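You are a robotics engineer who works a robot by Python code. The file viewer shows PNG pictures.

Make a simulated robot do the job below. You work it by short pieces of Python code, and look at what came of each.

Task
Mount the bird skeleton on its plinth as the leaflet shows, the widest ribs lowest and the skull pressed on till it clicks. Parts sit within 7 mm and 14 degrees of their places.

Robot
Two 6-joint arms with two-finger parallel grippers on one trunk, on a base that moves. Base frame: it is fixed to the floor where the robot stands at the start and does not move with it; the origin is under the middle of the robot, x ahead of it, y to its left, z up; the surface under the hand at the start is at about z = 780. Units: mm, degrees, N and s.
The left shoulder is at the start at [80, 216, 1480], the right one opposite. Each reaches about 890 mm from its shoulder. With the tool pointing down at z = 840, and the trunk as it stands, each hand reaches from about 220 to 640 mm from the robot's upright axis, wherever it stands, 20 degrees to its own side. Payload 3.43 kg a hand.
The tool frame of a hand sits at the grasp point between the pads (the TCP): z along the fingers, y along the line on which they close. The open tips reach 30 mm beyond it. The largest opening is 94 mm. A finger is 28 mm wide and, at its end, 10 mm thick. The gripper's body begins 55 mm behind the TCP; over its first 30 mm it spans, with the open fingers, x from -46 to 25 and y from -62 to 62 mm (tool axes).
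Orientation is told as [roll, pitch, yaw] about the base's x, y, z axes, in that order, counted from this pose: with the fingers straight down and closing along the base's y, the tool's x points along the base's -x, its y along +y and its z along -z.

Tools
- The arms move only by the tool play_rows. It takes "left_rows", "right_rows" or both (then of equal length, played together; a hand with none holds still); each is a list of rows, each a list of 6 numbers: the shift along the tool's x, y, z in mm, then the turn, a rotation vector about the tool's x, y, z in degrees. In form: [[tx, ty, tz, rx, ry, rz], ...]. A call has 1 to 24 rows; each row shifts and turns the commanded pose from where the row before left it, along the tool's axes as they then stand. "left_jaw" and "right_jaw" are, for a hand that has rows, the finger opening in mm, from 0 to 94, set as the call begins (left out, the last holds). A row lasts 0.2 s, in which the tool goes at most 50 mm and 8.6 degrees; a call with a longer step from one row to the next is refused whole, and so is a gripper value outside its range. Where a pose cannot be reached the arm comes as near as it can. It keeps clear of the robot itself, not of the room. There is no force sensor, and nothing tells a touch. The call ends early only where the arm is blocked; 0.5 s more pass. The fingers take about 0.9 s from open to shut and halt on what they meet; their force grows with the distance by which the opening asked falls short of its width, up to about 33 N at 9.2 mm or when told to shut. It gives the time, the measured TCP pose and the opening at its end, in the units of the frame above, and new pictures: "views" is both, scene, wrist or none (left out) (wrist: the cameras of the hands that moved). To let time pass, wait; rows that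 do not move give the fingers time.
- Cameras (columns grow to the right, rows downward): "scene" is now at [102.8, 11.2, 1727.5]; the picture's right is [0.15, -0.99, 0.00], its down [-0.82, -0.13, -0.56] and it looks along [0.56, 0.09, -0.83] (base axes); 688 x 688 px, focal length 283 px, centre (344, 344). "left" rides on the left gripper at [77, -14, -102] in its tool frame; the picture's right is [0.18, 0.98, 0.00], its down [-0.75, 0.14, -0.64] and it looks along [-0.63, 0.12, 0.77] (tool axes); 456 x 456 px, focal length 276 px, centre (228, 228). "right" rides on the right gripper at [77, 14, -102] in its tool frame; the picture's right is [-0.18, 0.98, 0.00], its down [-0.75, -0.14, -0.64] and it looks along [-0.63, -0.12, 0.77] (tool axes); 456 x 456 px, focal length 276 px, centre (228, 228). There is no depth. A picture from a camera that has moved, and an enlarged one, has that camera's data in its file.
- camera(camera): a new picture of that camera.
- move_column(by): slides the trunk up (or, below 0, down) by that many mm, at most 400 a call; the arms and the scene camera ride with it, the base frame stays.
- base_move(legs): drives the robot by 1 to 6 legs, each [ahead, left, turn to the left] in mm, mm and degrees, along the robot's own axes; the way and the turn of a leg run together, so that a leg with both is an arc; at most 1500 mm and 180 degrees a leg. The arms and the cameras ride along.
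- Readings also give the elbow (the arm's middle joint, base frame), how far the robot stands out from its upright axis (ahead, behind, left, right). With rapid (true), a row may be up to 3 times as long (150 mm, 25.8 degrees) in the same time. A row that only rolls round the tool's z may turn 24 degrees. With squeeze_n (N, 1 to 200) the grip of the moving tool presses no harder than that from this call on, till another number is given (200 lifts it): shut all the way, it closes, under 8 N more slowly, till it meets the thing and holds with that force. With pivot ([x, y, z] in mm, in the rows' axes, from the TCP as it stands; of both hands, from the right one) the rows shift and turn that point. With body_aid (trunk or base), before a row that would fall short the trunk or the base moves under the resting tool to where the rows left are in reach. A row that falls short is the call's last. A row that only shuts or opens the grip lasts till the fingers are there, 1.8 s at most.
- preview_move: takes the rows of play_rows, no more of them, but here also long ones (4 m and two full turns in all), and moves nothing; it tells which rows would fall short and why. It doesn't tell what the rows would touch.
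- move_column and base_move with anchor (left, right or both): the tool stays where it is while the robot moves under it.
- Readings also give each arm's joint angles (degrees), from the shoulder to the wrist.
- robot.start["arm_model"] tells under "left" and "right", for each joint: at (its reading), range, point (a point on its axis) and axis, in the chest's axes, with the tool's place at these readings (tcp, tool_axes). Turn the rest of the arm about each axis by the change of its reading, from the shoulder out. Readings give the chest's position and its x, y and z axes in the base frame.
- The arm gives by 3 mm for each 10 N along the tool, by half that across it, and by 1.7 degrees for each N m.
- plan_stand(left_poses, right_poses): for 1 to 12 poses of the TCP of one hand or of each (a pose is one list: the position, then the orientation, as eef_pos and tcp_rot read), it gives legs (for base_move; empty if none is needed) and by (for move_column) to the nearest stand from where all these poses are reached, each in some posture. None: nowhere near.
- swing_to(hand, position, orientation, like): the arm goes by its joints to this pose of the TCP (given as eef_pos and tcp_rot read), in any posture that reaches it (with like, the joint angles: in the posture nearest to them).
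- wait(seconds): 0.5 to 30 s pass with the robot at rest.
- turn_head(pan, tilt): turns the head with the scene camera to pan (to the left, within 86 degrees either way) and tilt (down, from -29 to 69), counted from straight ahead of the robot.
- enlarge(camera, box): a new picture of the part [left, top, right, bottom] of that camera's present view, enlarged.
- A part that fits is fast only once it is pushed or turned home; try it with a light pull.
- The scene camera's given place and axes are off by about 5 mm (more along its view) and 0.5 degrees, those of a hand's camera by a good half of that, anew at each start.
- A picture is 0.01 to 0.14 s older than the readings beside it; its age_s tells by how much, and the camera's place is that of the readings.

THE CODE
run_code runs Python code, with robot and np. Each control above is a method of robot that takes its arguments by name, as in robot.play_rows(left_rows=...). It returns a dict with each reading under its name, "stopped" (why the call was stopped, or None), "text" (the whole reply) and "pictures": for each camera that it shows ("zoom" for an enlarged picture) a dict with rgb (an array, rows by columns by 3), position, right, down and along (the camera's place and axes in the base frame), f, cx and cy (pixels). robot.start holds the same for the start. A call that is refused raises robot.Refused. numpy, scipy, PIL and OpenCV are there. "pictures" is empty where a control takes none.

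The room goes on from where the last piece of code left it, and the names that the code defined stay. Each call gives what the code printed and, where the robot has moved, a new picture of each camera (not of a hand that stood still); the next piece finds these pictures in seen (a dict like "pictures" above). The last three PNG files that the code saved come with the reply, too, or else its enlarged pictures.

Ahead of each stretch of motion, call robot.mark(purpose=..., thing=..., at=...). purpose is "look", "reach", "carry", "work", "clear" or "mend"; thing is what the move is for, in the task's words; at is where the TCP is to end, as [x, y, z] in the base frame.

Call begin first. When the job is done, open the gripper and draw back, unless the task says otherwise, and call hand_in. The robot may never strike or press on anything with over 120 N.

Request:
begin()

```text
The code runs in /workdir/runs/start0.
time: 0.0
left_eef_pos: [428.2, 593.7, 1004.7]
left_tcp_rot: [-0.1, 0.0, 0.0]
left_opening: 94.0
left_joint angles: [47.3, 26.8, 0.0, 76.5, 0.0, -103.3, -47.3]
left_elbow: [211.6, 360.6, 1172.8]
right_eef_pos: [426.5, -173.3, 1004.7]
right_tcp_rot: [0.0, -0.1, 0.0]
right_opening: 93.8
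right_joint angles: [-7.1, 1.0, 0.0, 112.4, 0.0, -113.3, 7.0]
right_elbow: [123.1, -210.7, 1118.6]
trunk travel left (down, up): [-811.0, 29.0]
robot x, y, heading: [-0.1, -3.1, 0.1]
stands out: [482.0, 332.0, 655.0, 304.0]
chest position: [0.2, -0.3, 1479.0]
chest axes: [[1.0, 0.0, -0.0002], [0.0, 1.0, -0.0001], [0.0002, 0.0001, 1.0]]
head pan, tilt: [8.7, 55.8]
at 0 s; pictures: scene, right, left
```

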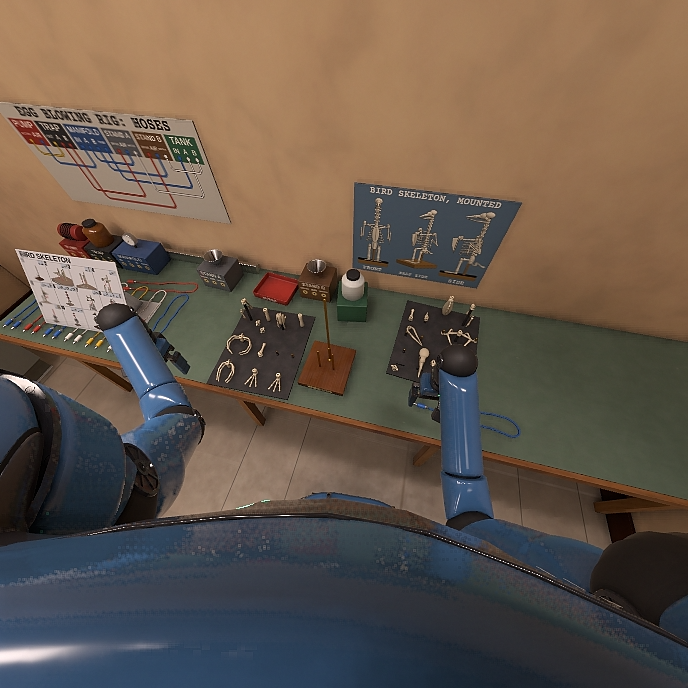

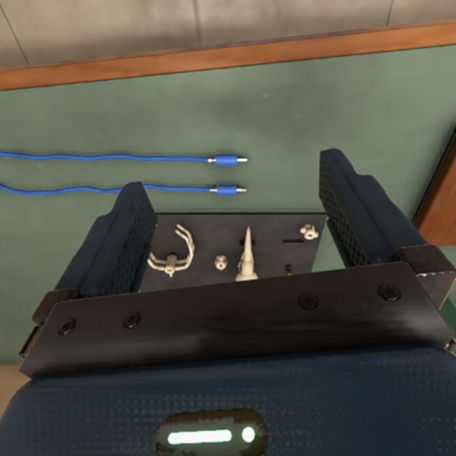

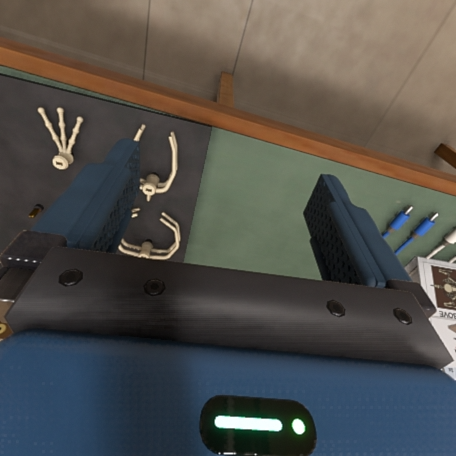

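```python
from PIL import Image
import numpy as np
print(robot.start.keys())
print(robot.start['text'] if 'text' in robot.start else '')
def zoom(cam, box, name=None):
    r=robot.enlarge(camera=cam, box=box)
    p=r['pictures']['zoom']
    if name: Image.fromarray(p['rgb']).save(name)
    return p
z1=zoom('scene',[10,235,135,360],'a.png')
z2=zoom('scene',[345,170,525,300],'b.png')
z3=zoom('scene',[200,280,370,410],'c.png')
print(z1['rgb'].shape, z1['f'],z1['cx'],z1['cy'])
print(robot.start['arm_model'])
```

```text
dict_keys(['stopped', 'text', 'time', 'left_eef_pos', 'left_tcp_rot', 'left_opening', 'left_joint angles', 'left_elbow', 'right_eef_pos', 'right_tcp_rot', 'right_opening', 'right_joint angles', 'right_elbow', 'trunk travel left (down, up)', 'robot x, y, heading', 'stands out', 'chest position', 'chest axes', 'head pan, tilt', 'pictures', 'arm_model'])
time: 0.0
left_eef_pos: [428.2, 593.7, 1004.7]
left_tcp_rot: [-0.1, 0.0, 0.0]
left_opening: 94.0
left_joint angles: [47.3, 26.8, 0.0, 76.5, 0.0, -103.3, -47.3]
left_elbow: [211.6, 360.6, 1172.8]
right_eef_pos: [426.5, -173.3, 1004.7]
right_tcp_rot: [0.0, -0.1, 0.0]
right_opening: 93.8
right_joint angles: [-7.1, 1.0, 0.0, 112.4, 0.0, -113.3, 7.0]
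right_elbow: [123.1, -210.7, 1118.6]
trunk travel left (down, up): [-811.0, 29.0]
robot x, y, heading: [-0.1, -3.1, 0.1]
stands out: [482.0, 332.0, 655.0, 304.0]
chest position: [0.2, -0.3, 1479.0]
chest axes: [[1.0, 0.0, -0.0002], [0.0, 1.0, -0.0001], [0.0002, 0.0001, 1.0]]
head pan, tilt: [8.7, 55.8]
(688, 688, 3) 1556.4 1838.3 599.9
{'left': {'at': [47.3, 26.78, 0.0, 76.54, 0.0, -103.32, -47.3], 'range': [[-107.0, 107.0], [-66.0, 124.0], [0.0, 0.0], [2.0, 147.0], [-164.0, 164.0], [-115.0, 115.0], [-172.0, 172.0]], 'point': [[79.7, 215.5, 102.1], [79.7, 215.5, 0.2], [113.0, 251.5, -96.8], [212.9, 359.8, -306.6], [285.8, 438.8, -319.2], [428.2, 593.2, -269.4], [428.3, 593.2, -339.4]], 'axis': [[-0.0002, -0.0001, 1.0], [0.7349, -0.6781, 0.0001], [0.0, 0.0, 0.0], [0.7349, -0.6781, 0.0001], [-0.6599, -0.7152, -0.2305], [0.7349, -0.6781, 0.0], [-0.0002, -0.0001, 1.0]], 'slides': [False, False, False, False, False, False, False], 'tcp': [428.3, 593.2, -474.4], 'tool_axes': [[-1.0, 0.0, -0.0002], [0.0, 1.0, 0.0001], [0.0002, 0.0001, -1.0]]}, 'right': {'at': [-7.07, 0.97, 0.0, 112.37, -0.03, -113.32, 7.02], 'range': [[-107.0, 107.0], [-66.0, 124.0], [0.0, 0.0], [2.0, 147.0], [-164.0, 164.0], [-115.0, 115.0], [-172.0, 172.0]], 'point': [[79.7, -215.8, 102.1], [79.7, -215.8, 0.2], [81.6, -215.5, -108.5], [122.6, -210.4, -361.5], [229.7, -197.1, -355.3], [426.5, -172.7, -269.7], [426.5, -172.8, -339.7]], 'axis': [[0.0002, 0.0001, -1.0], [0.1231, -0.9924, -0.0001], [0.0, 0.0, 0.0], [0.1231, -0.9924, -0.0001], [0.9111, 0.113, 0.3963], [0.1229, -0.9924, 0.0004], [0.0005, -0.0003, -1.0]], 'slides': [False, False, False, False, False, False, False], 'tcp': [426.6, -172.8, -474.7], 'tool_axes': [[-1.0, -0.0007, -0.0005], [-0.0007, 1.0, -0.0003], [0.0005, -0.0003, -1.0]]}}
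at 0 s; pictures: a.png, b.png, c.png
```

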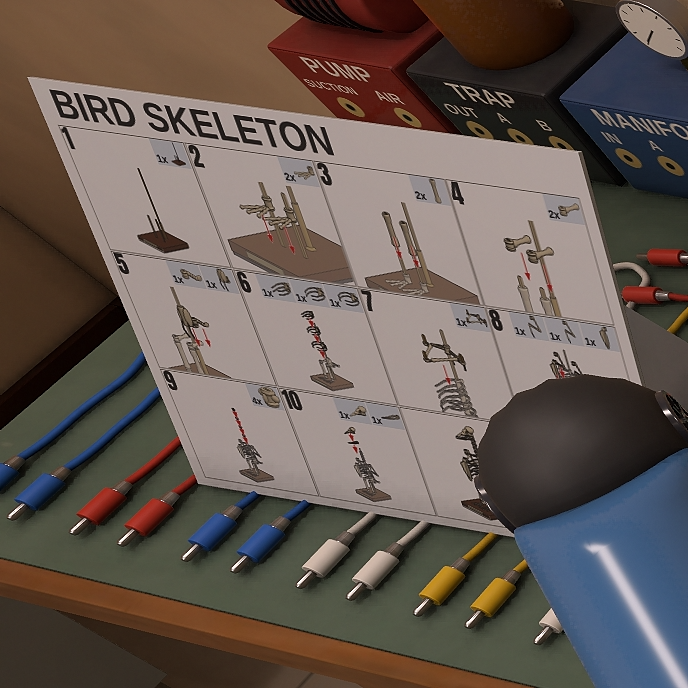

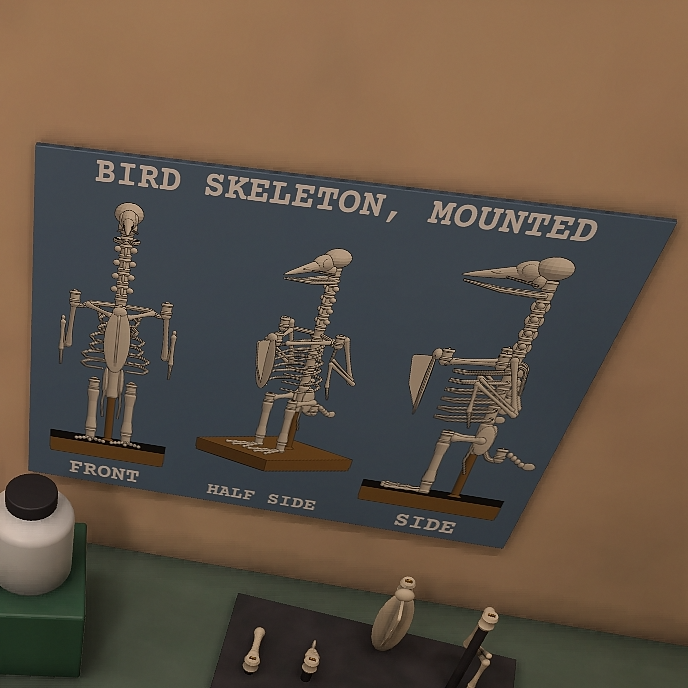

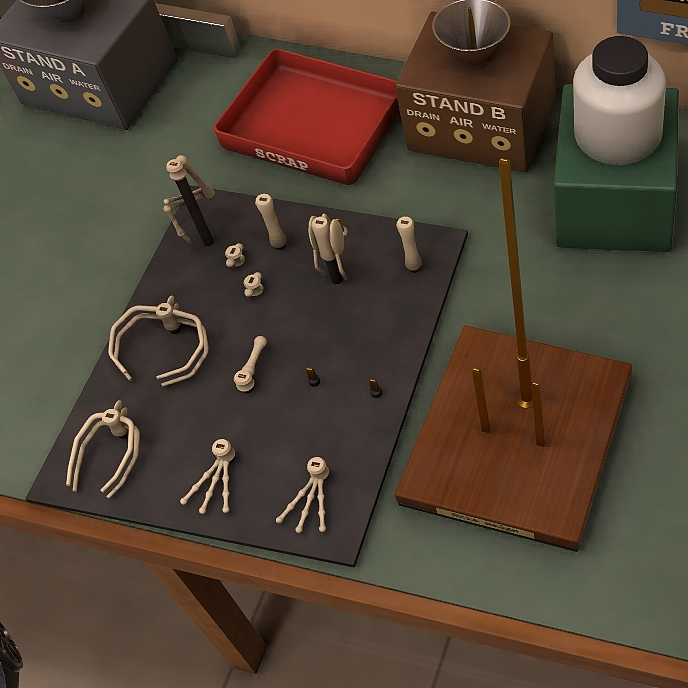

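```python
z=zoom('scene',[18,252,76,310],'a.png')
z=zoom('scene',[66,256,124,314],'b.png')
z=zoom('scene',[34,278,100,334],'c.png')
```

```text
at 0 s; pictures: a.png, b.png, c.png
```

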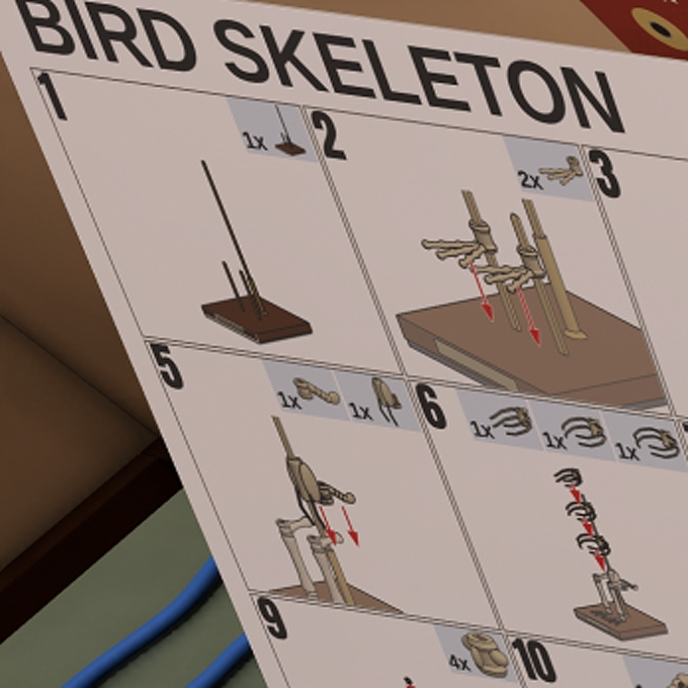

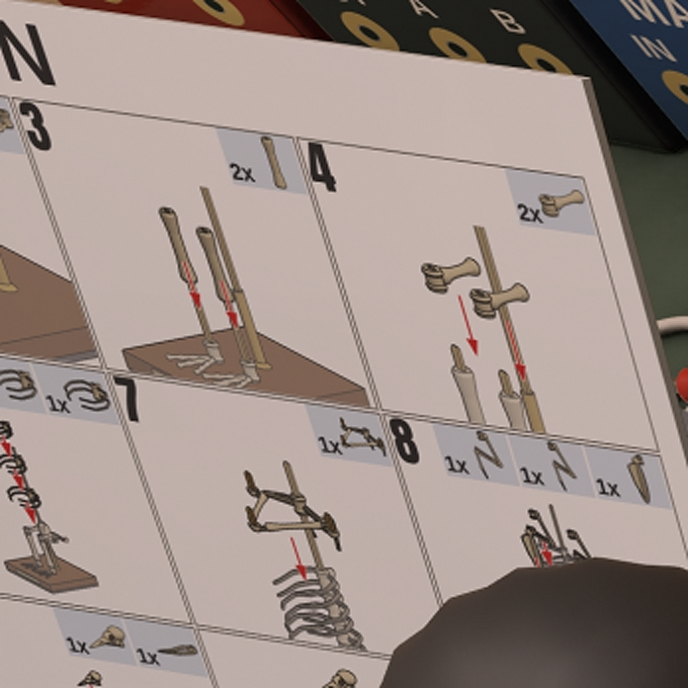

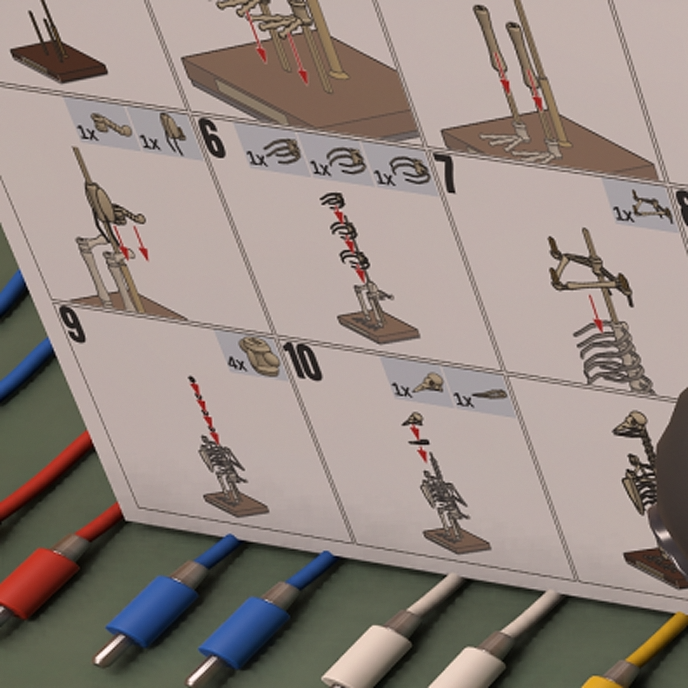

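```python
z=zoom('scene',[378,285,492,399],'a.png')
z=zoom('scene',[352,190,432,285],'b.png')
z=zoom('scene',[420,205,505,290],'c.png')
```

```text
at 0 s; pictures: a.png, b.png, c.png
```

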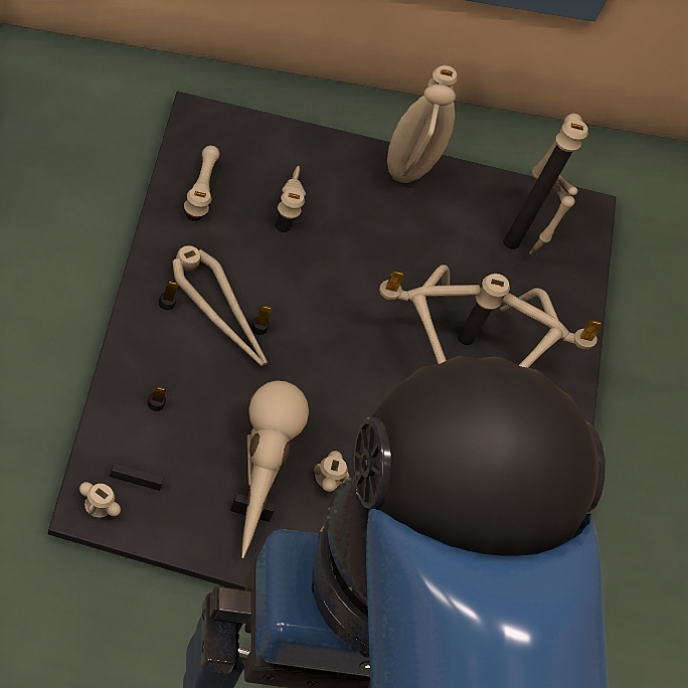

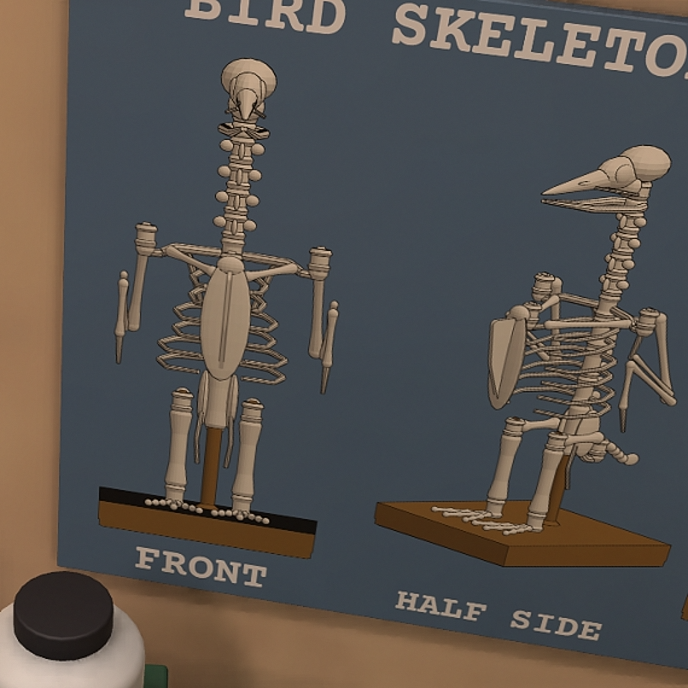

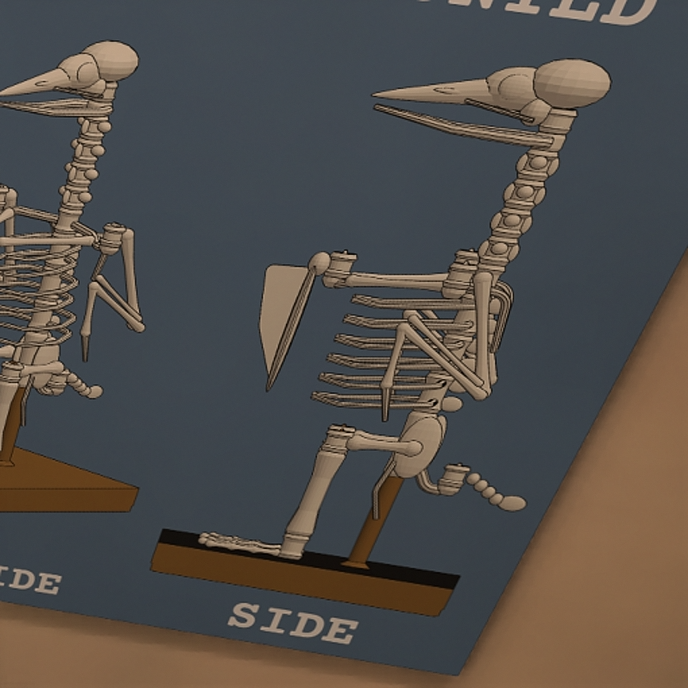

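```python
import cv2, pickle
from scipy.spatial.transform import Rotation as Rot
np.set_printoptions(precision=2, suppress=True)
def ray(p,u,v):
    d=np.array(p['along'])+np.array(p['right'])*(u-p['cx'])/p['f']+np.array(p['down'])*(v-p['cy'])/p['f']
    return np.array(p['position'],float), d/np.linalg.norm(d)
def onz(p,u,v,z):
    o,d=ray(p,u,v); return o+d*(z-o[2])/d[2]
def proj(p,X):
    d=np.array(X,float)-np.array(p['position'])
    w=d@np.array(p['along'])
    return np.array([p['cx']+p['f']*(d@np.array(p['right']))/w, p['cy']+p['f']*(d@np.array(p['down']))/w]).T
S0=robot.start['pictures']['scene']
print({k:v for k,v in S0.items() if k!='rgb'})
zp=zoom('scene',[290,290,370,400],'a.png')
zl1=zoom('scene',[208,330,278,400],'b.png')
zl2=zoom('scene',[232,290,312,350],'c.png')
for p in (zp,zl1,zl2): print(p['rgb'].shape,p['f'],p['cx'],p['cy'])
for n,(u,v) in dict(FL=(396,497),FR=(579,545),BR=(632,364),BL=(464,326),rod=(525,404),l=(487,431),r=(541,444)).items():
    print(n,onz(z3,u,v,800))
```

```text
{'position': array([ 102.8,   11.2, 1727.5]), 'right': array([ 0.15, -0.99,  0.  ]), 'down': array([-0.82, -0.13, -0.56]), 'along': array([ 0.56,  0.09, -0.83]), 'f': 282.8, 'cx': 344.0, 'cy': 344.0, 'age_s': 0.139}
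(688, 688, 3) 1768.6 431.6 337.7
(688, 688, 3) 2779.2 1336.7 137.6
(688, 688, 3) 2431.8 963.2 550.4
FL [531.87 246.29 800.  ]
FR [510.93  77.09 800.  ]
BR [704.87  55.39 800.  ]
BL [724.08 225.13 800.  ]
rod [644.91 149.46 800.  ]
l [610.8  179.12 800.  ]
r [604.85 127.15 800.  ]
at 0 s; pictures: a.png, b.png, c.png
```

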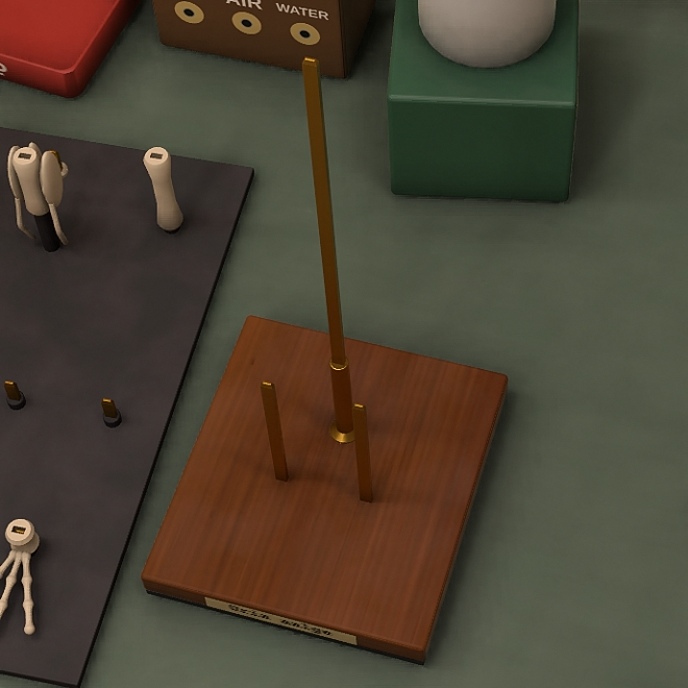

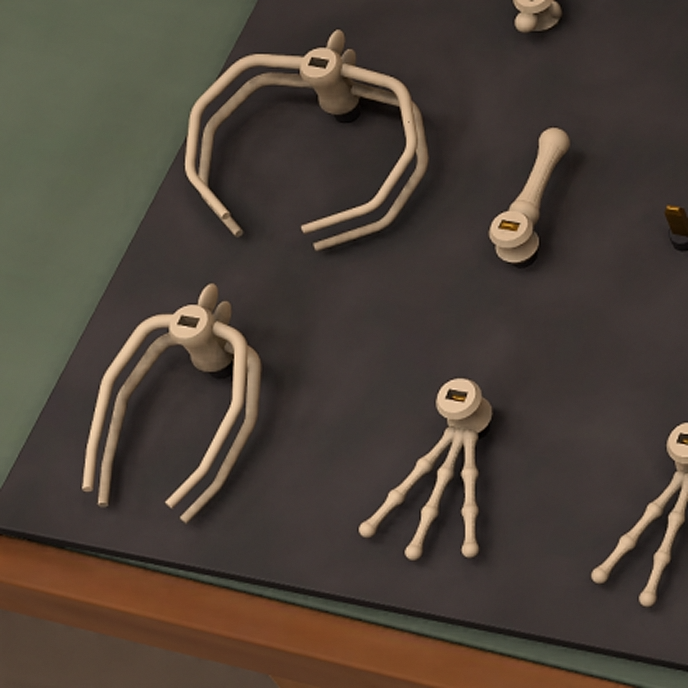

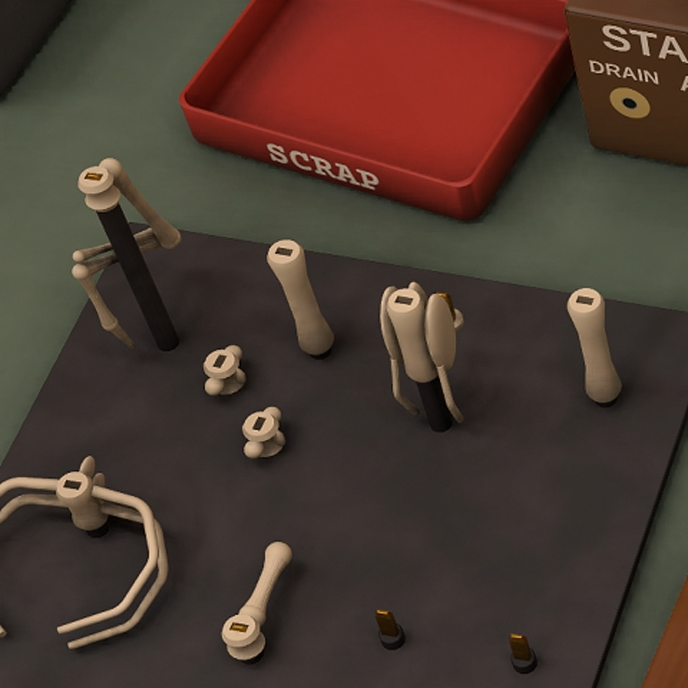

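```python
import time
np.set_printoptions(precision=4, suppress=True)
for c in ('scene','left','right'):
    print(c,{k:v for k,v in robot.start['pictures'][c].items() if k!='rgb'})
print(robot.start['left_eef_pos'],robot.start['left_tcp_rot'])
wl1=zoom('left',[25,95,115,185],'a.png')
wr1=zoom('right',[140,205,250,295],'b.png')
wr2=zoom('right',[230,205,330,295],'c.png')
print(wl1['rgb'].shape,wl1['f'])
```

```text
scene {'position': array([ 102.8,   11.2, 1727.5]), 'right': array([ 0.1516, -0.9884,  0.0001]), 'down': array([-0.8177, -0.1254, -0.5618]), 'along': array([ 0.5553,  0.0851, -0.8273]), 'f': 282.8, 'cx': 344.0, 'cy': 344.0, 'age_s': 0.139}
left {'position': array([ 351.9,  579.2, 1107. ]), 'right': array([-0.1842,  0.9829,  0.0015]), 'down': array([0.7534, 0.1403, 0.6424]), 'along': array([ 0.6312,  0.1195, -0.7663]), 'f': 275.7, 'cx': 228.0, 'cy': 228.0, 'age_s': 0.113}
right {'position': array([ 349.1, -156.7, 1106.3]), 'right': array([0.1838, 0.9829, 0.0008]), 'down': array([ 0.754 , -0.1415,  0.6415]), 'along': array([ 0.6307, -0.1173, -0.7672]), 'f': 275.7, 'cx': 228.0, 'cy': 228.0, 'age_s': 0.107}
[428.2, 593.7, 1004.7] [-0.1, 0.0, 0.0]
(456, 456, 3) 1396.7
at 0 s; pictures: a.png, b.png, c.png
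```

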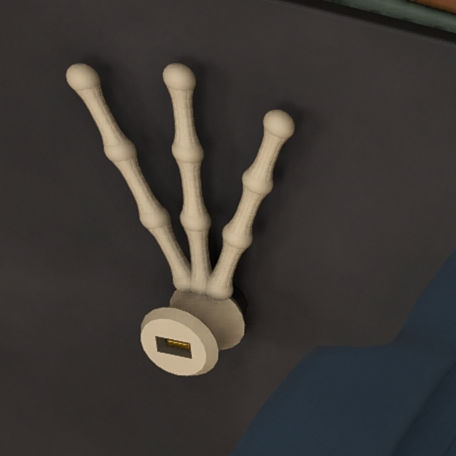

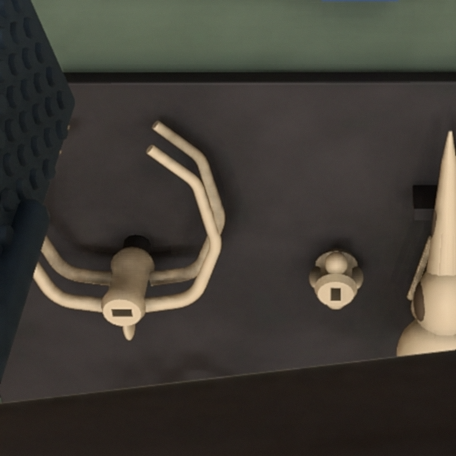

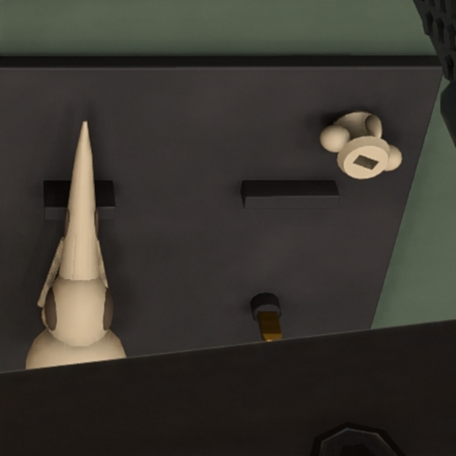

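```python
np.set_printoptions(precision=2, suppress=True)
for uv in [(100,359),(300,407),(410,433),(600,482),(688,505)]: print('edge',onz(S0,*uv,780))
for uv in [(250,266),(400,293),(600,325),(680,340)]: print('back',onz(S0,*uv,780))
for uv in [(262,424),(418,464)]: print('leg',onz(S0,*uv,0))
for uv in [(306,497),(345,492),(388,505)]: print('base',onz(S0,*uv,300),onz(S0,*uv,200))
def tiles(cam,box,step=110,size=114):
    out=[]
    x=box[0]
    while True:
        y=box[1]
        while True:
            out.append(zoom(cam,[x,y,x+size,y+size]))
            if y+size>=box[3]: break
            y+=step
        if x+size>=box[2]: break
        x+=step
    return out
def ortho(pics,O,U,V,W,H):
    # O origin, U,V mm per px vectors
    jj,ii=np.meshgrid(np.arange(W),np.arange(H))
    P=np.array(O)+jj[...,None]*np.array(U)+ii[...,None]*np.array(V)
    out=np.zeros((H,W,3),np.uint8)
    for p in pics:
        uv=proj(p,P.reshape(-1,3)).reshape(H,W,2).astype(np.float32)-0.5
        h,w=p['rgb'].shape[:2]
        m=(uv[...,0]>=0)&(uv[...,0]<=w-1)&(uv[...,1]>=0)&(uv[...,1]<=h-1)
        im=cv2.remap(np.ascontiguousarray(p['rgb']),uv[...,0],uv[...,1],cv2.INTER_CUBIC)
        out[m]=im[m]
    return out
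TP=tiles('scene',[345,175,530,295])
TM=tiles('scene',[200,285,500,405])
pickle.dump((TP,TM),open('t0.pkl','wb'))
im=ortho(TM,[950,600,785],[0,-0.7,0],[-0.7,0,0],1400,750)
Image.fromarray(im).save('a.png')
```

```text
edge [ 524.08 1040.56  780.  ]
edge [450.53 221.05 780.  ]
edge [ 417.36 -163.41  780.  ]
edge [ 355.31 -737.97  780.  ]
edge [ 329.29 -970.64  780.  ]
back [1132.12  642.82  780.  ]
back [1059.2  -103.66  780.  ]
back [ 999.9  -950.39  780.  ]
back [  966.74 -1246.52   780.  ]
leg [593.29 600.12   0.  ]
leg [ 504.82 -356.37   -0.  ]
base [219.57 200.57 300.  ] [227.75 213.83 200.  ]
base [265.63  31.54 300.  ] [277.03  32.97 200.  ]
base [ 243.87 -163.11  300.  ] [ 253.76 -175.32  200.  ]
at 0 s; pictures: a.png
```

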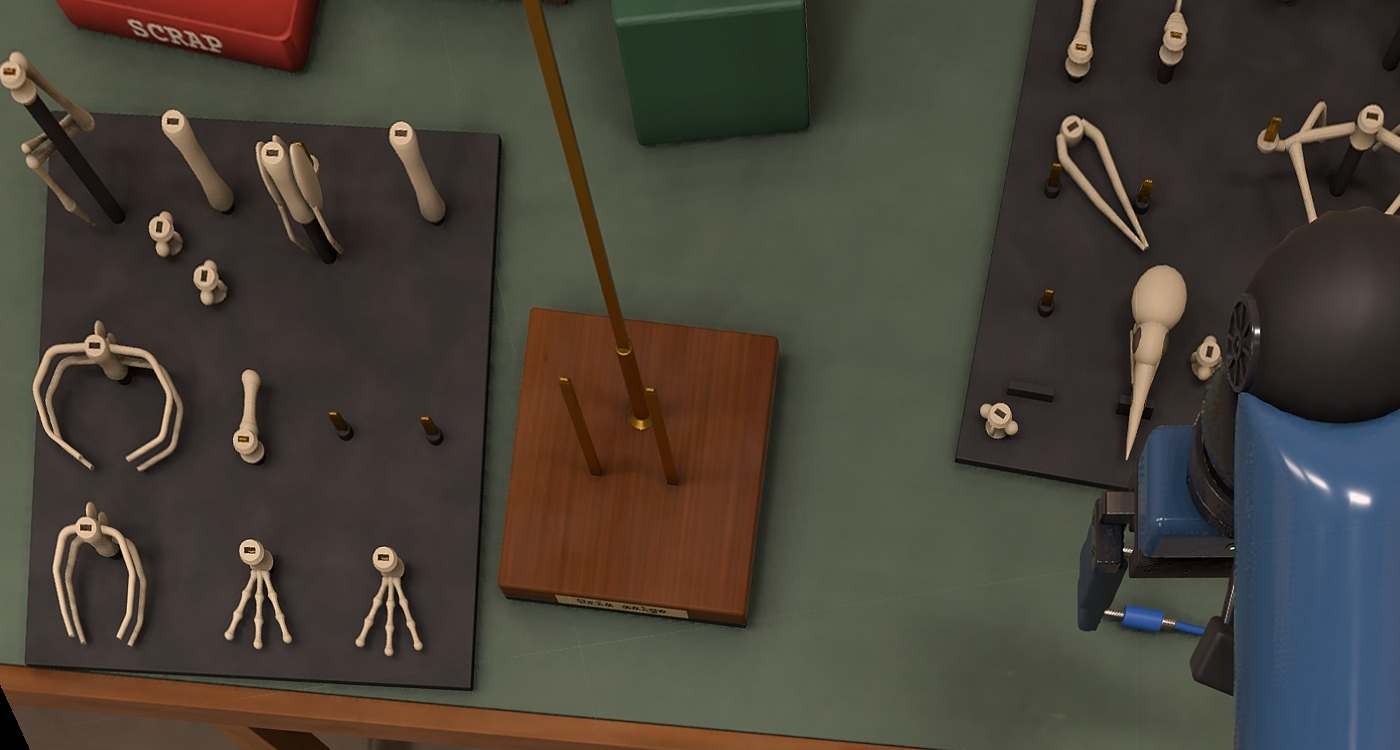

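```python
a=np.radians(-5.3); n=np.array([np.cos(a),np.sin(a),0]); t=np.array([-np.sin(a),np.cos(a),0])
def onplane(p,u,v,n,d0):
    o,d=ray(p,u,v); return o+d*(d0-n@o)/(n@d)
C=[onplane(z2,*uv,n,1060) for uv in [(36,143),(677,220),(502,548),(29,471)]]
for c in C: print(c, c@t)
O=C[0]
im=ortho(TP,O+np.array([0,0,-50]),-t*0.42,[0,0,-0.42],1500,950)
Image.fromarray(im).save('a.png')
```

```text
[1076.16  125.15 1248.21] 224.01757361526518
[1027.17 -402.91 1251.06] -306.3040650231176
[1027.16 -403.11  885.76] -306.5123070329333
[1075.87  122.    882.14] 220.86038153355742
at 0 s; pictures: a.png
```

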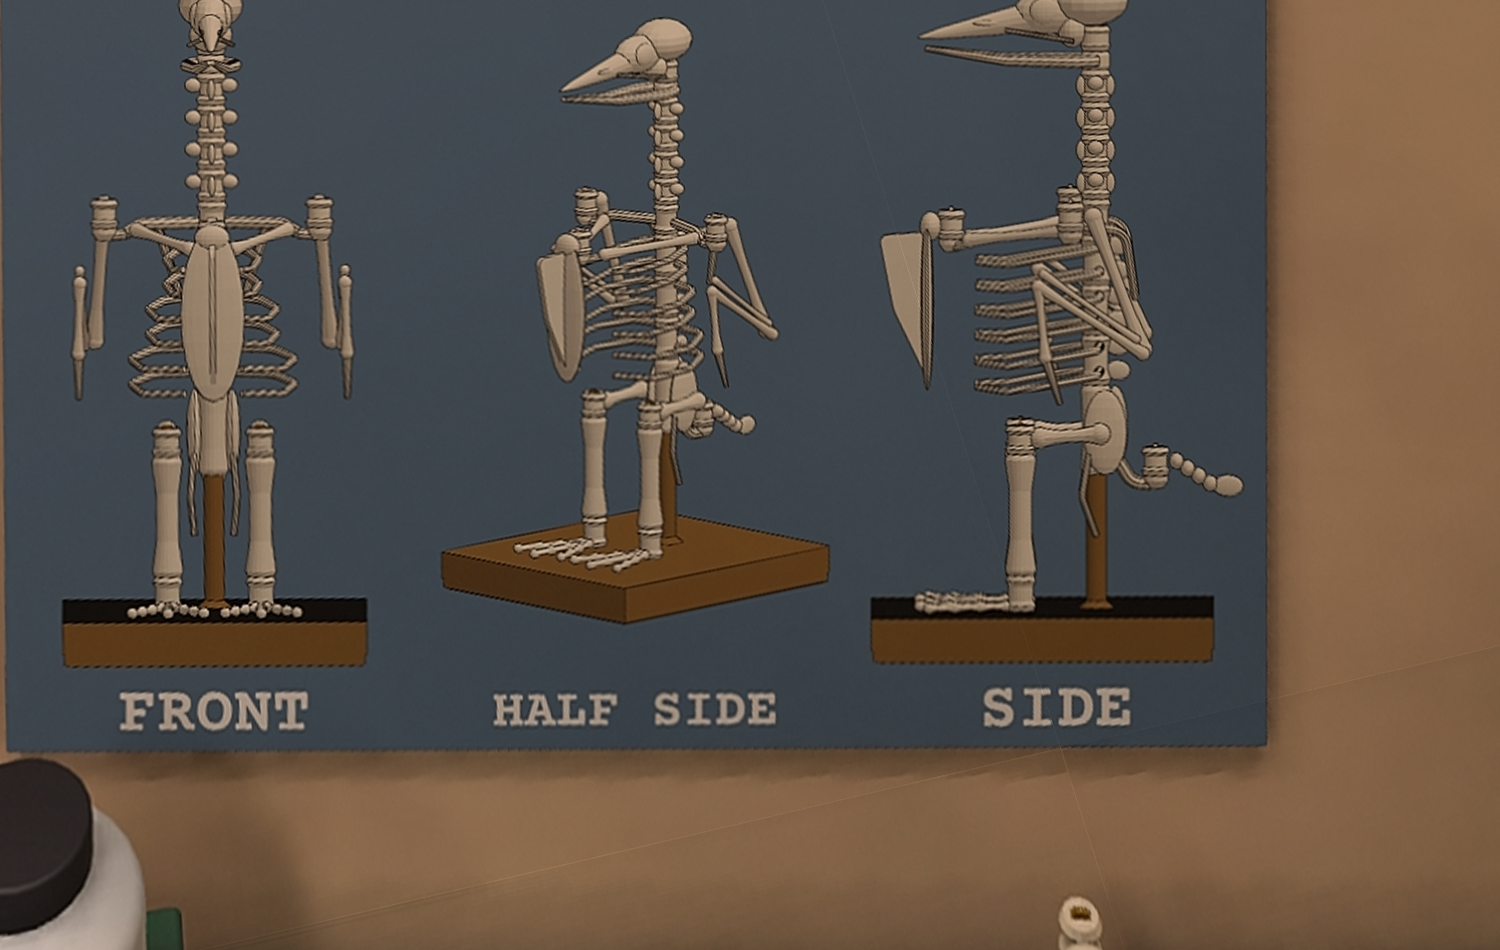

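```python
zs=zoom('scene',[430,200,510,290]); zf=zoom('scene',[352,190,432,280])
# 0.42mm/px on wall : plinth 304px = 170mm  -> 1 model mm = 0.751 wall mm
sc=0.751/3   # 3 px per model mm
O2=O-t*0.42*850+np.array([0,0,-50+0.42*50])
im=ortho([zs],O2,-t*sc,[0,0,-sc],720,1220)
O3=O-t*0.42*40+np.array([0,0,-50+0.42*50])
im2=ortho([zf],O3,-t*sc,[0,0,-sc],600,1220)
Image.fromarray(np.hstack([im2,im])).save('a.png')
```

```text
at 0 s; pictures: a.png
```

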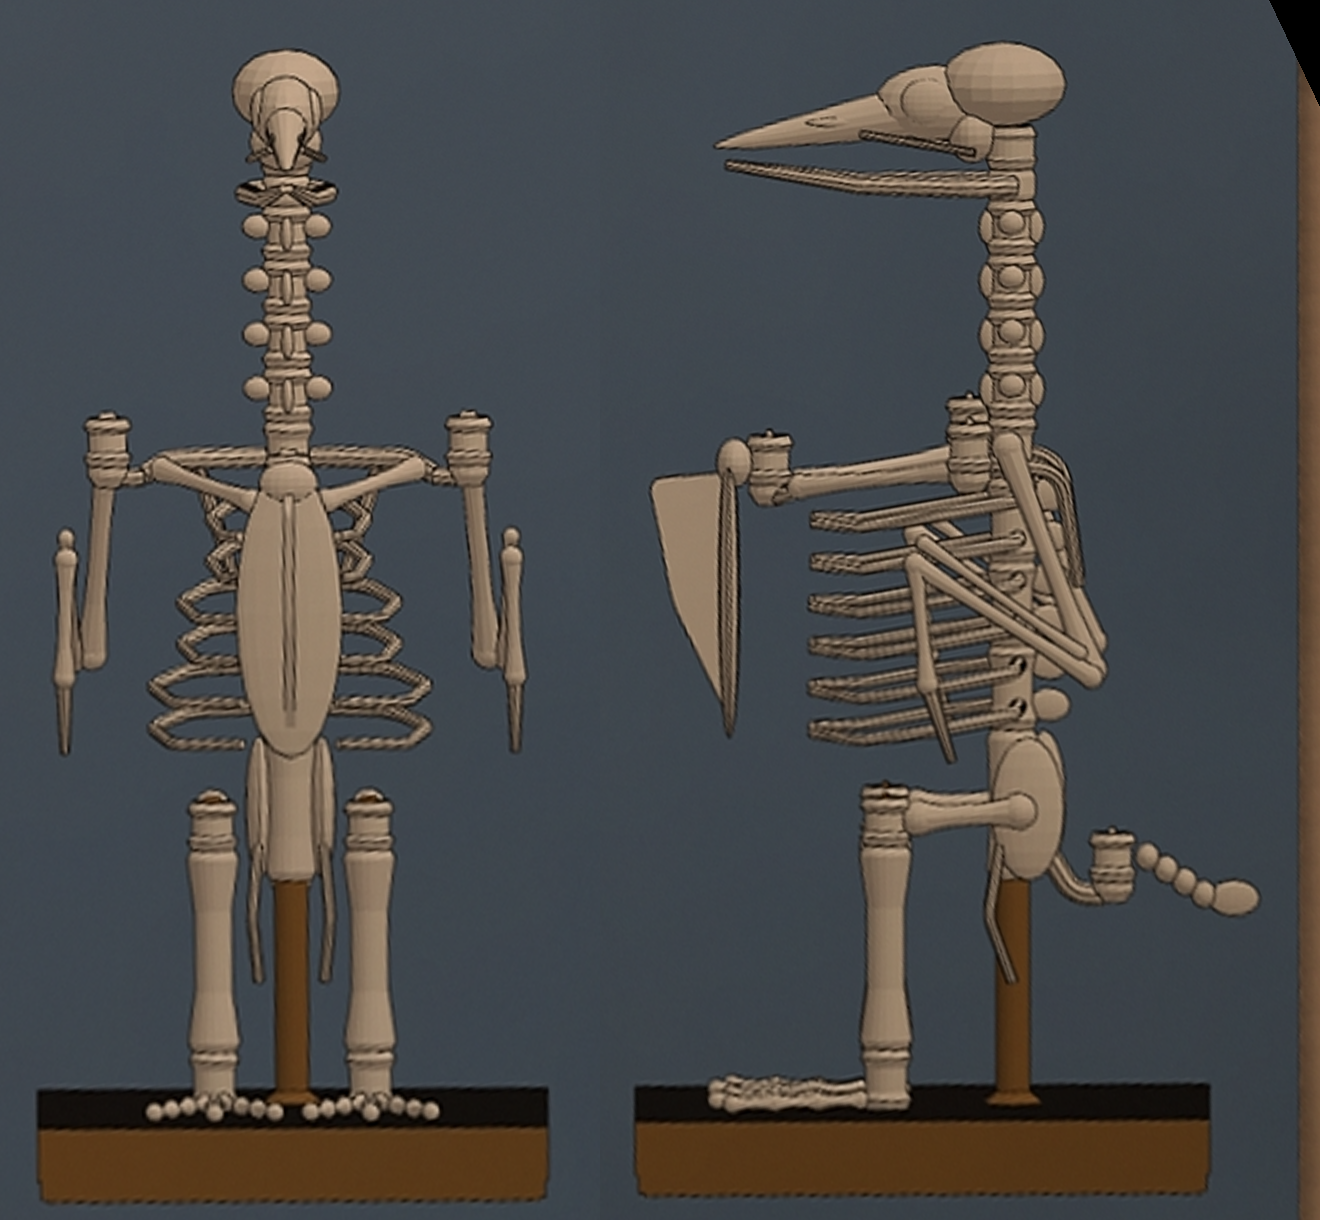

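```python
zr=zoom('scene',[378,285,492,399])
def post(p,base,top,z0):
    B=onz(p,*base,z0)
    o,d=ray(p,*top)
    s=((B-o)[:2]@d[:2])/(d[:2]@d[:2]); T=o+d*s
    return np.r_[B[:2],T[2],T[:2]-B[:2]]
print('main',post(zp,(343,435),(310,59),804))
print('legL',post(zp,(281,479),(267,383),804))
print('legR',post(zp,(366,500),(359,405),804))
for nme,b,tp in [('wingL',(167,343),(94,177)),('shin1',(318,349),(284,251)),('pelvis',(438,423),(404,300)),('shin2',(604,396),(586,300)),('peg1',(392,640),(385,612)),('peg2',(524,663),(518,635)),('thigh',(250,655),(240,628)),('vA',(266,444),(260,424)),('vB',(227,381),(220,361)),('ribW',(96,529),(72,485))]:
    print(nme,post(zl2,b,tp,784))
for nme,b,tp in [('footL',(473,421),(457,396)),('ribN',(217,364),(188,321))]:
    print(nme,post(zl1,b,tp,784))
for nme,b,tp in [('thighR',(193,213),(199,195)),('tail',(283,225),(292,196)),('wingR',(513,241),(575,125)),('girdle',(467,337),(496,285)),('jawpeg',(156,404),(160,389)),('vC',(96,503),(101,494)),('vD',(329,477),(335,465)),('jaw',(187,263),(190,256))]:
    print(nme,post(zr,b,tp,784))
print('keel',onz(zr,446,73,885),'skull',onz(zr,279,409,820))
AM=robot.start['arm_model']
def fk(side,q):
    m=AM[side]; R=np.eye(3); p=np.zeros(3); pts=[]
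    for i in range(7):
        pt=np.array(m['point'][i]); pts.append(R@pt+p)
        if i==2: continue
        ax=np.array(m['axis'][i]); ax=ax/np.linalg.norm(ax)
        Ri=Rot.from_rotvec(ax*np.radians(q[i]-m['at'][i])).as_matrix()
        p=p+R@(pt-Ri@pt); R=R@Ri
    return R@np.array(m['tcp'])+p, R@np.array(m['tool_axes']).T, np.array(pts)
R0=np.diag([-1.,1,-1])
def rpy2R(o): return Rot.from_euler('xyz',o,degrees=True).as_matrix()@R0
def R2rpy(R): return Rot.from_matrix(R@R0.T).as_euler('xyz',degrees=True)
from scipy.optimize import least_squares
IDX=[0,1,3,4,5,6]
def ik(side,P,R,chest,q0=None,hd=0):
    m=AM[side]; q0=np.array(m['at'] if q0 is None else q0,float)
    H=Rot.from_euler('z',hd,degrees=True).as_matrix()
    Pc=H.T@(np.array(P)-np.array(chest)); Rc=H.T@R
    lo=np.array([m['range'][i][0] for i in IDX]); hi=np.array([m['range'][i][1] for i in IDX])
    def f(x):
        q=np.zeros(7); q[IDX]=x
        p,r,_=fk(side,q)
        return np.r_[p-Pc,Rot.from_matrix(r@Rc.T).as_rotvec()*300]
    s=least_squares(f,np.clip(q0[IDX],lo+.1,hi-.1),bounds=(lo,hi),max_nfev=60)
    q=np.zeros(7); q[IDX]=s.x
    return q,np.linalg.norm(s.fun)
print(ik('left',[600,150,900],rpy2R([0,-45,-6]),[200,0,1380]))
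t0=time.time(); zoom('left',[0,0,76,76]); print(time.time()-t0)
zoom('scene',[395,340,495,440],'a.png'); zoom('scene',[120,295,220,395],'b.png'); zoom('scene',[290,440,404,554],'c.png');
```

```text
main [ 643.76  148.63 1134.66   -0.32    1.25]
legL [607.93 179.81 910.37  -0.06   0.19]
legR [601.55 127.05 910.5   -0.12   0.53]
wingL [799.34 518.9  904.35  -0.46   0.63]
shin1 [807.04 443.47 857.36   0.03  -0.04]
pelvis [771.38 372.02 876.05   0.47  -0.87]
shin2 [799.81 296.11 856.59   0.19  -0.46]
peg1 [647.48 359.04 806.85   0.71  -1.12]
peg2 [644.64 296.25 807.45   0.39  -0.74]
thigh [629.86 420.72 806.24   0.59  -0.76]
vA [746.43 450.73 799.51   0.47  -0.69]
vB [780.76 481.71 799.46   0.27  -0.39]
ribW [686.11 514.48 819.89  -0.3    0.35]
footL [555.88 415.94 804.58  -0.54   0.6 ]
ribN [564.89 522.44 816.97  -0.     0.  ]
thighR [ 900.06 -152.09  804.07   -0.07   -0.32]
tail [ 898.75 -215.05  815.36    0.34    1.19]
wingR [ 908.71 -374.18  903.45    0.78    1.63]
girdle [ 820.12 -336.83  842.46    0.16    0.32]
jawpeg [ 734.49 -131.63  801.73    0.12    0.52]
vC [654.12 -96.71 796.3   -0.27  -1.34]
vD [ 695.65 -242.55  798.95    0.04    0.09]
jaw [ 854.58 -148.95  792.2    -0.11   -0.51]
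keel [ 962.22 -300.14  885.  ] skull [ 718.37 -202.85  820.  ]
(array([-15.96, -27.85,   0.  , 124.93,  -8.82, -52.85,  12.44]), np.float64(3.373395308741217e-13))
0.6919839382171631
at 0 s; pictures: a.png, b.png, c.png
```

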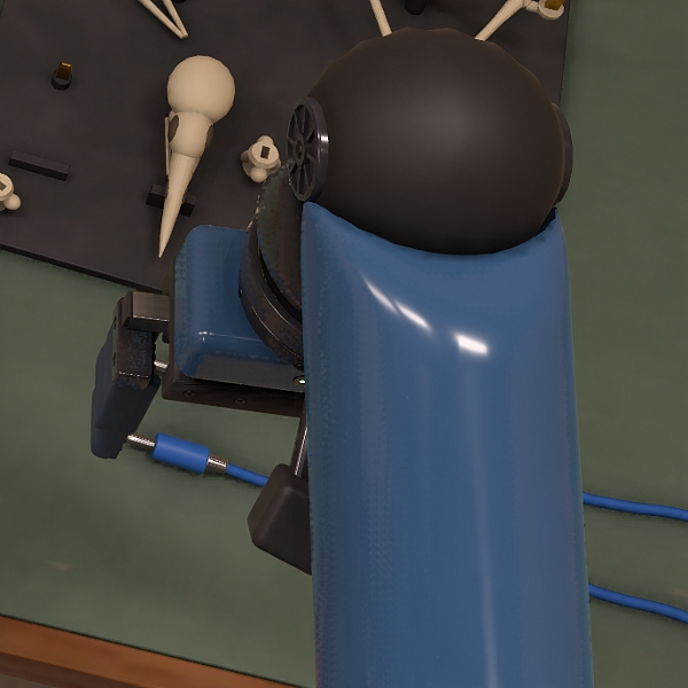

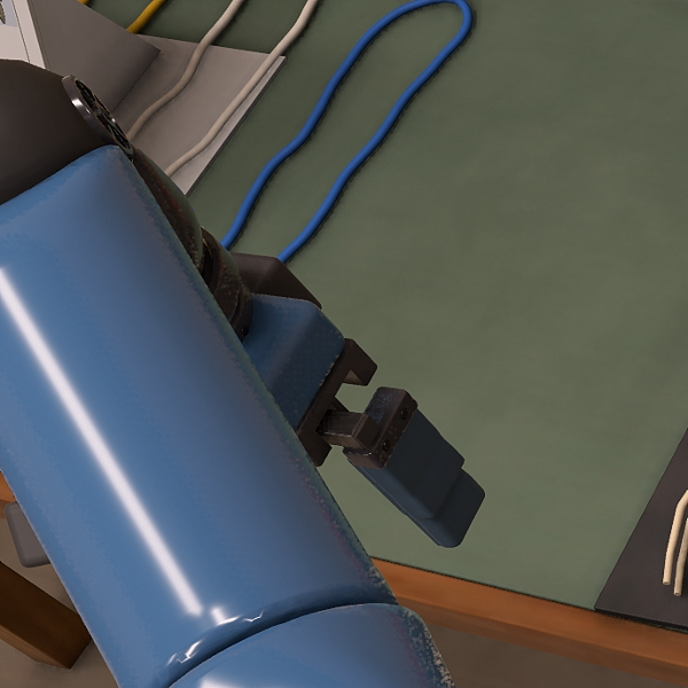

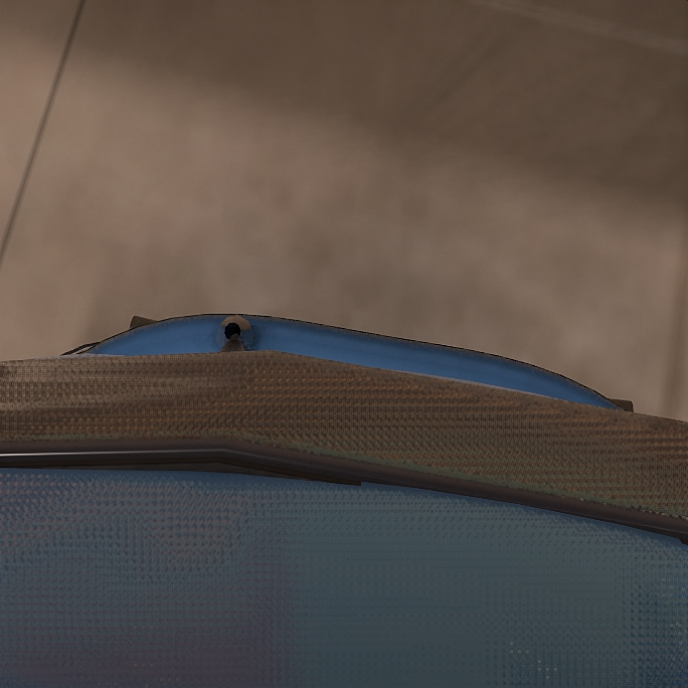

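```python
def gpose(H,psi,th,off=(0,0,18)):
    R=rpy2R([0,-th,psi]); return np.array(H,float)-R@np.array(off,float),R
L={'foot':([556,416,798],-3,45),'footR':([551,325,798],-3,45),'footP':([601,127,815],-6.7,45),'footH':([608,180,940],-6.7,45),
'shin':([807,443,848],-3,20),'shinUp':([807,443,900],-3,20),'shinH':([601,127,1000],-6.7,20),'thigh':([630,421,800],-3,20),
'pelv':([771,372,865],-93,45),'pelvH':([644,149,1200],-96.7,45),'pelvP':([644,149,918],-96.7,45),'ribW':([686,514,810],-93,45),'ribN':([565,522,810],-93,45),
'wing':([799,519,898],-3,40),'wingH':([636,210,1080],-6.7,40),'vB':([781,482,792],-3,20),'vH':([644,149,1160],-96.7,20),'vH2':([644,149,1160],-6.7,20),'vH3':([644,149,1160],-96.7,10)}
Rr={'thigh':([900,-152,800],-9,20),'thighP':([601,127,900],-6.7,20),'tail0':([899,-215,810],-9,0),'tail180':([920,-218,810],171,0),'tailP180':([700,142,885],173,5),'tailPre':([808,370,850],-3,0),'rib':([690,-330,810],81,45),'ribH':([644,149,1180],83,45),'gird':([820,-337,835],81,45),'girdF':([820,-337,835],-9,45),'girdFH':([644,149,1170],-6.7,45),
'wing':([909,-374,897],-9,40),'wingH':([622,91,1080],-6.7,40),'keel':([955,-297,880],-9,20),'keelH':([563,158,1130],-6.7,20),'jaw':([855,-149,790],20,10),'jawH':([644,149,1160],-6.7,10),'skull':([718,-203,820],-9,10),'skullH':([644,149,1190],-6.7,10)}
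def test(ch):
    print('chest',ch)
    for side,D in (('left',L),('right',Rr)):
        s=''
        for k,(H,psi,th) in D.items():
            P,R=gpose(H,psi,th); best=None
            for q0 in ([0,20,0,80,0,-70,0],[0,20,0,80,0,-70,150],[0,20,0,80,0,-70,-150]):
                q,e=ik(side,P,R,ch,q0)
                if best is None or e<best[1]-1e-3: best=(q,e)
                if e<1e-3: break
            q,e=best
            if e>0.5: s+=f' {k}:FAIL{e:.0f}(j4={q[3]:.0f},j6={q[5]:.0f})'
            elif q[3]<22 or q[5]<-108 or q[3]>140 or q[1]<-58 or abs(q[5])<12: s+=f' {k}:near(j2={q[1]:.0f},j4={q[3]:.0f},j6={q[5]:.0f})'
        print('  ',side,s)
for ch in ([200,30,1479],[200,30,1400],[200,30,1320],[200,100,1400],[200,100,1320]): test(ch)
im=ortho([wl1],[575,435,804.5],[0,-0.08,0],[-0.08,0,0],500,500); Image.fromarray(im).save('a.png')
f1=zoom('left',[30,125,190,285]); f2=zoom('left',[285,160,445,320])
Image.fromarray(np.hstack([f1['rgb'],f2['rgb']])).save('b.png')
```

```text
chest [200, 30, 1479]
   left  pelv:FAIL41(j4=12,j6=-83) pelvH:FAIL74(j4=121,j6=-115) ribW:FAIL83(j4=12,j6=-83) ribN:FAIL40(j4=12,j6=-88) vB:near(j2=37,j4=18,j6=-39) vH:FAIL94(j4=124,j6=-115) vH2:FAIL36(j4=137,j6=-115) vH3:FAIL105(j4=125,j6=-115)
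   right  thigh:FAIL35(j4=13,j6=-34) tail0:FAIL71(j4=13,j6=-54) tail180:FAIL86(j4=12,j6=-53) tailPre:FAIL161(j4=12,j6=-53) rib:FAIL20(j4=13,j6=-77) gird:FAIL74(j4=13,j6=-73) keel:FAIL36(j4=12,j6=-41) keelH:FAIL33(j4=114,j6=-115) jaw:FAIL29(j4=13,j6=-44) jawH:FAIL55(j4=101,j6=-115) skullH:FAIL74(j4=102,j6=-115)
chest [200, 30, 1400]
   left  shinH:near(j2=-6,j4=135,j6=-110) pelv:FAIL3(j4=12,j6=-91) pelvH:FAIL103(j4=125,j6=-115) pelvP:near(j2=5,j4=97,j6=-110) ribW:FAIL42(j4=12,j6=-92) wingH:FAIL6(j4=147,j6=-98) vH:FAIL143(j4=129,j6=-115) vH2:FAIL90(j4=142,j6=-115) vH3:FAIL157(j4=131,j6=-115)
   right  tail0:FAIL32(j4=12,j6=-63) tail180:FAIL48(j4=12,j6=-62) tailPre:FAIL129(j4=12,j6=-60) ribH:near(j2=25,j4=123,j6=-113) gird:FAIL35(j4=13,j6=-81) girdFH:near(j2=26,j4=118,j6=-114) wingH:near(j2=11,j4=124,j6=-110) keel:near(j2=54,j4=19,j6=-53) keelH:FAIL82(j4=118,j6=-115) jawH:FAIL104(j4=103,j6=-115) skullH:FAIL121(j4=103,j6=-115)
chest [200, 30, 1320]
   left  footH:near(j2=-25,j4=144,j6=-75) shinH:FAIL39(j4=143,j6=-115) pelv:near(j2=39,j4=50,j6=-112) pelvH:FAIL121(j4=127,j6=-115) pelvP:FAIL19(j4=109,j6=-115) ribW:FAIL6(j4=12,j6=-101) ribN:FAIL34(j4=37,j6=-115) wingH:FAIL41(j4=147,j6=-115) vH:FAIL190(j4=131,j6=-115) vH2:FAIL143(j4=145,j6=-115) vH3:FAIL208(j4=134,j6=-115)
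   right  thighP:near(j2=13,j4=109,j6=-110) tail0:near(j2=57,j4=18,j6=-75) tail180:FAIL18(j4=12,j6=-71) tailP180:near(j2=34,j4=74,j6=-112) tailPre:FAIL103(j4=12,j6=-68) rib:near(j2=22,j4=69,j6=-111) ribH:FAIL29(j4=123,j6=-115) gird:near(j2=54,j4=16,j6=-90) girdFH:FAIL31(j4=119,j6=-115) wingH:FAIL23(j4=129,j6=-115) keelH:FAIL129(j4=120,j6=-115) jawH:FAIL149(j4=102,j6=-115) skullH:FAIL165(j4=100,j6=-115)
chest [200, 100, 1400]
   left  shinH:near(j2=-0,j4=130,j6=-111) pelvH:FAIL76(j4=125,j6=-115) ribW:FAIL11(j4=12,j6=-91) ribN:near(j2=21,j4=55,j6=-113) wingH:near(j2=-7,j4=146,j6=-100) vH:FAIL127(j4=126,j6=-115) vH2:FAIL88(j4=136,j6=-115) vH3:FAIL147(j4=126,j6=-115)
   right  tail0:FAIL37(j4=13,j6=-62) tail180:FAIL61(j4=11,j6=-60) tailPre:FAIL90(j4=12,j6=-63) rib:FAIL3(j4=13,j6=-88) ribH:FAIL13(j4=128,j6=-115) gird:FAIL61(j4=13,j6=-82) girdFH:FAIL3(j4=130,j6=-115) wingH:near(j2=3,j4=134,j6=-109) keel:FAIL11(j4=13,j6=-49) keelH:FAIL89(j4=131,j6=-115) jawH:FAIL119(j4=117,j6=-115) skullH:FAIL137(j4=117,j6=-115)
chest [200, 100, 1320]
   left  footH:near(j2=-19,j4=140,j6=-80) shinH:FAIL41(j4=136,j6=-115) pelv:near(j2=32,j4=63,j6=-112) pelvH:FAIL99(j4=127,j6=-115) pelvP:near(j2=7,j4=110,j6=-112) ribW:near(j2=34,j4=49,j6=-114) ribN:FAIL59(j4=60,j6=-115) wingH:FAIL27(j4=147,j6=-115) vH:FAIL173(j4=128,j6=-115) vH2:FAIL139(j4=139,j6=-115) vH3:FAIL197(j4=128,j6=-115)
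   right  thighP:near(j2=5,j4=119,j6=-111) tail0:FAIL5(j4=12,j6=-71) tail180:FAIL38(j4=8,j6=-68) tailP180:FAIL9(j4=84,j6=-115) tailPre:FAIL64(j4=12,j6=-71) rib:near(j2=32,j4=54,j6=-110) ribH:FAIL49(j4=129,j6=-115) gird:FAIL28(j4=13,j6=-90) girdFH:FAIL42(j4=131,j6=-115) wingH:FAIL25(j4=139,j6=-115) keelH:FAIL139(j4=134,j6=-115) jawH:FAIL167(j4=118,j6=-115) skullH:FAIL184(j4=117,j6=-115)
at 0 s; pictures: a.png, b.png
```

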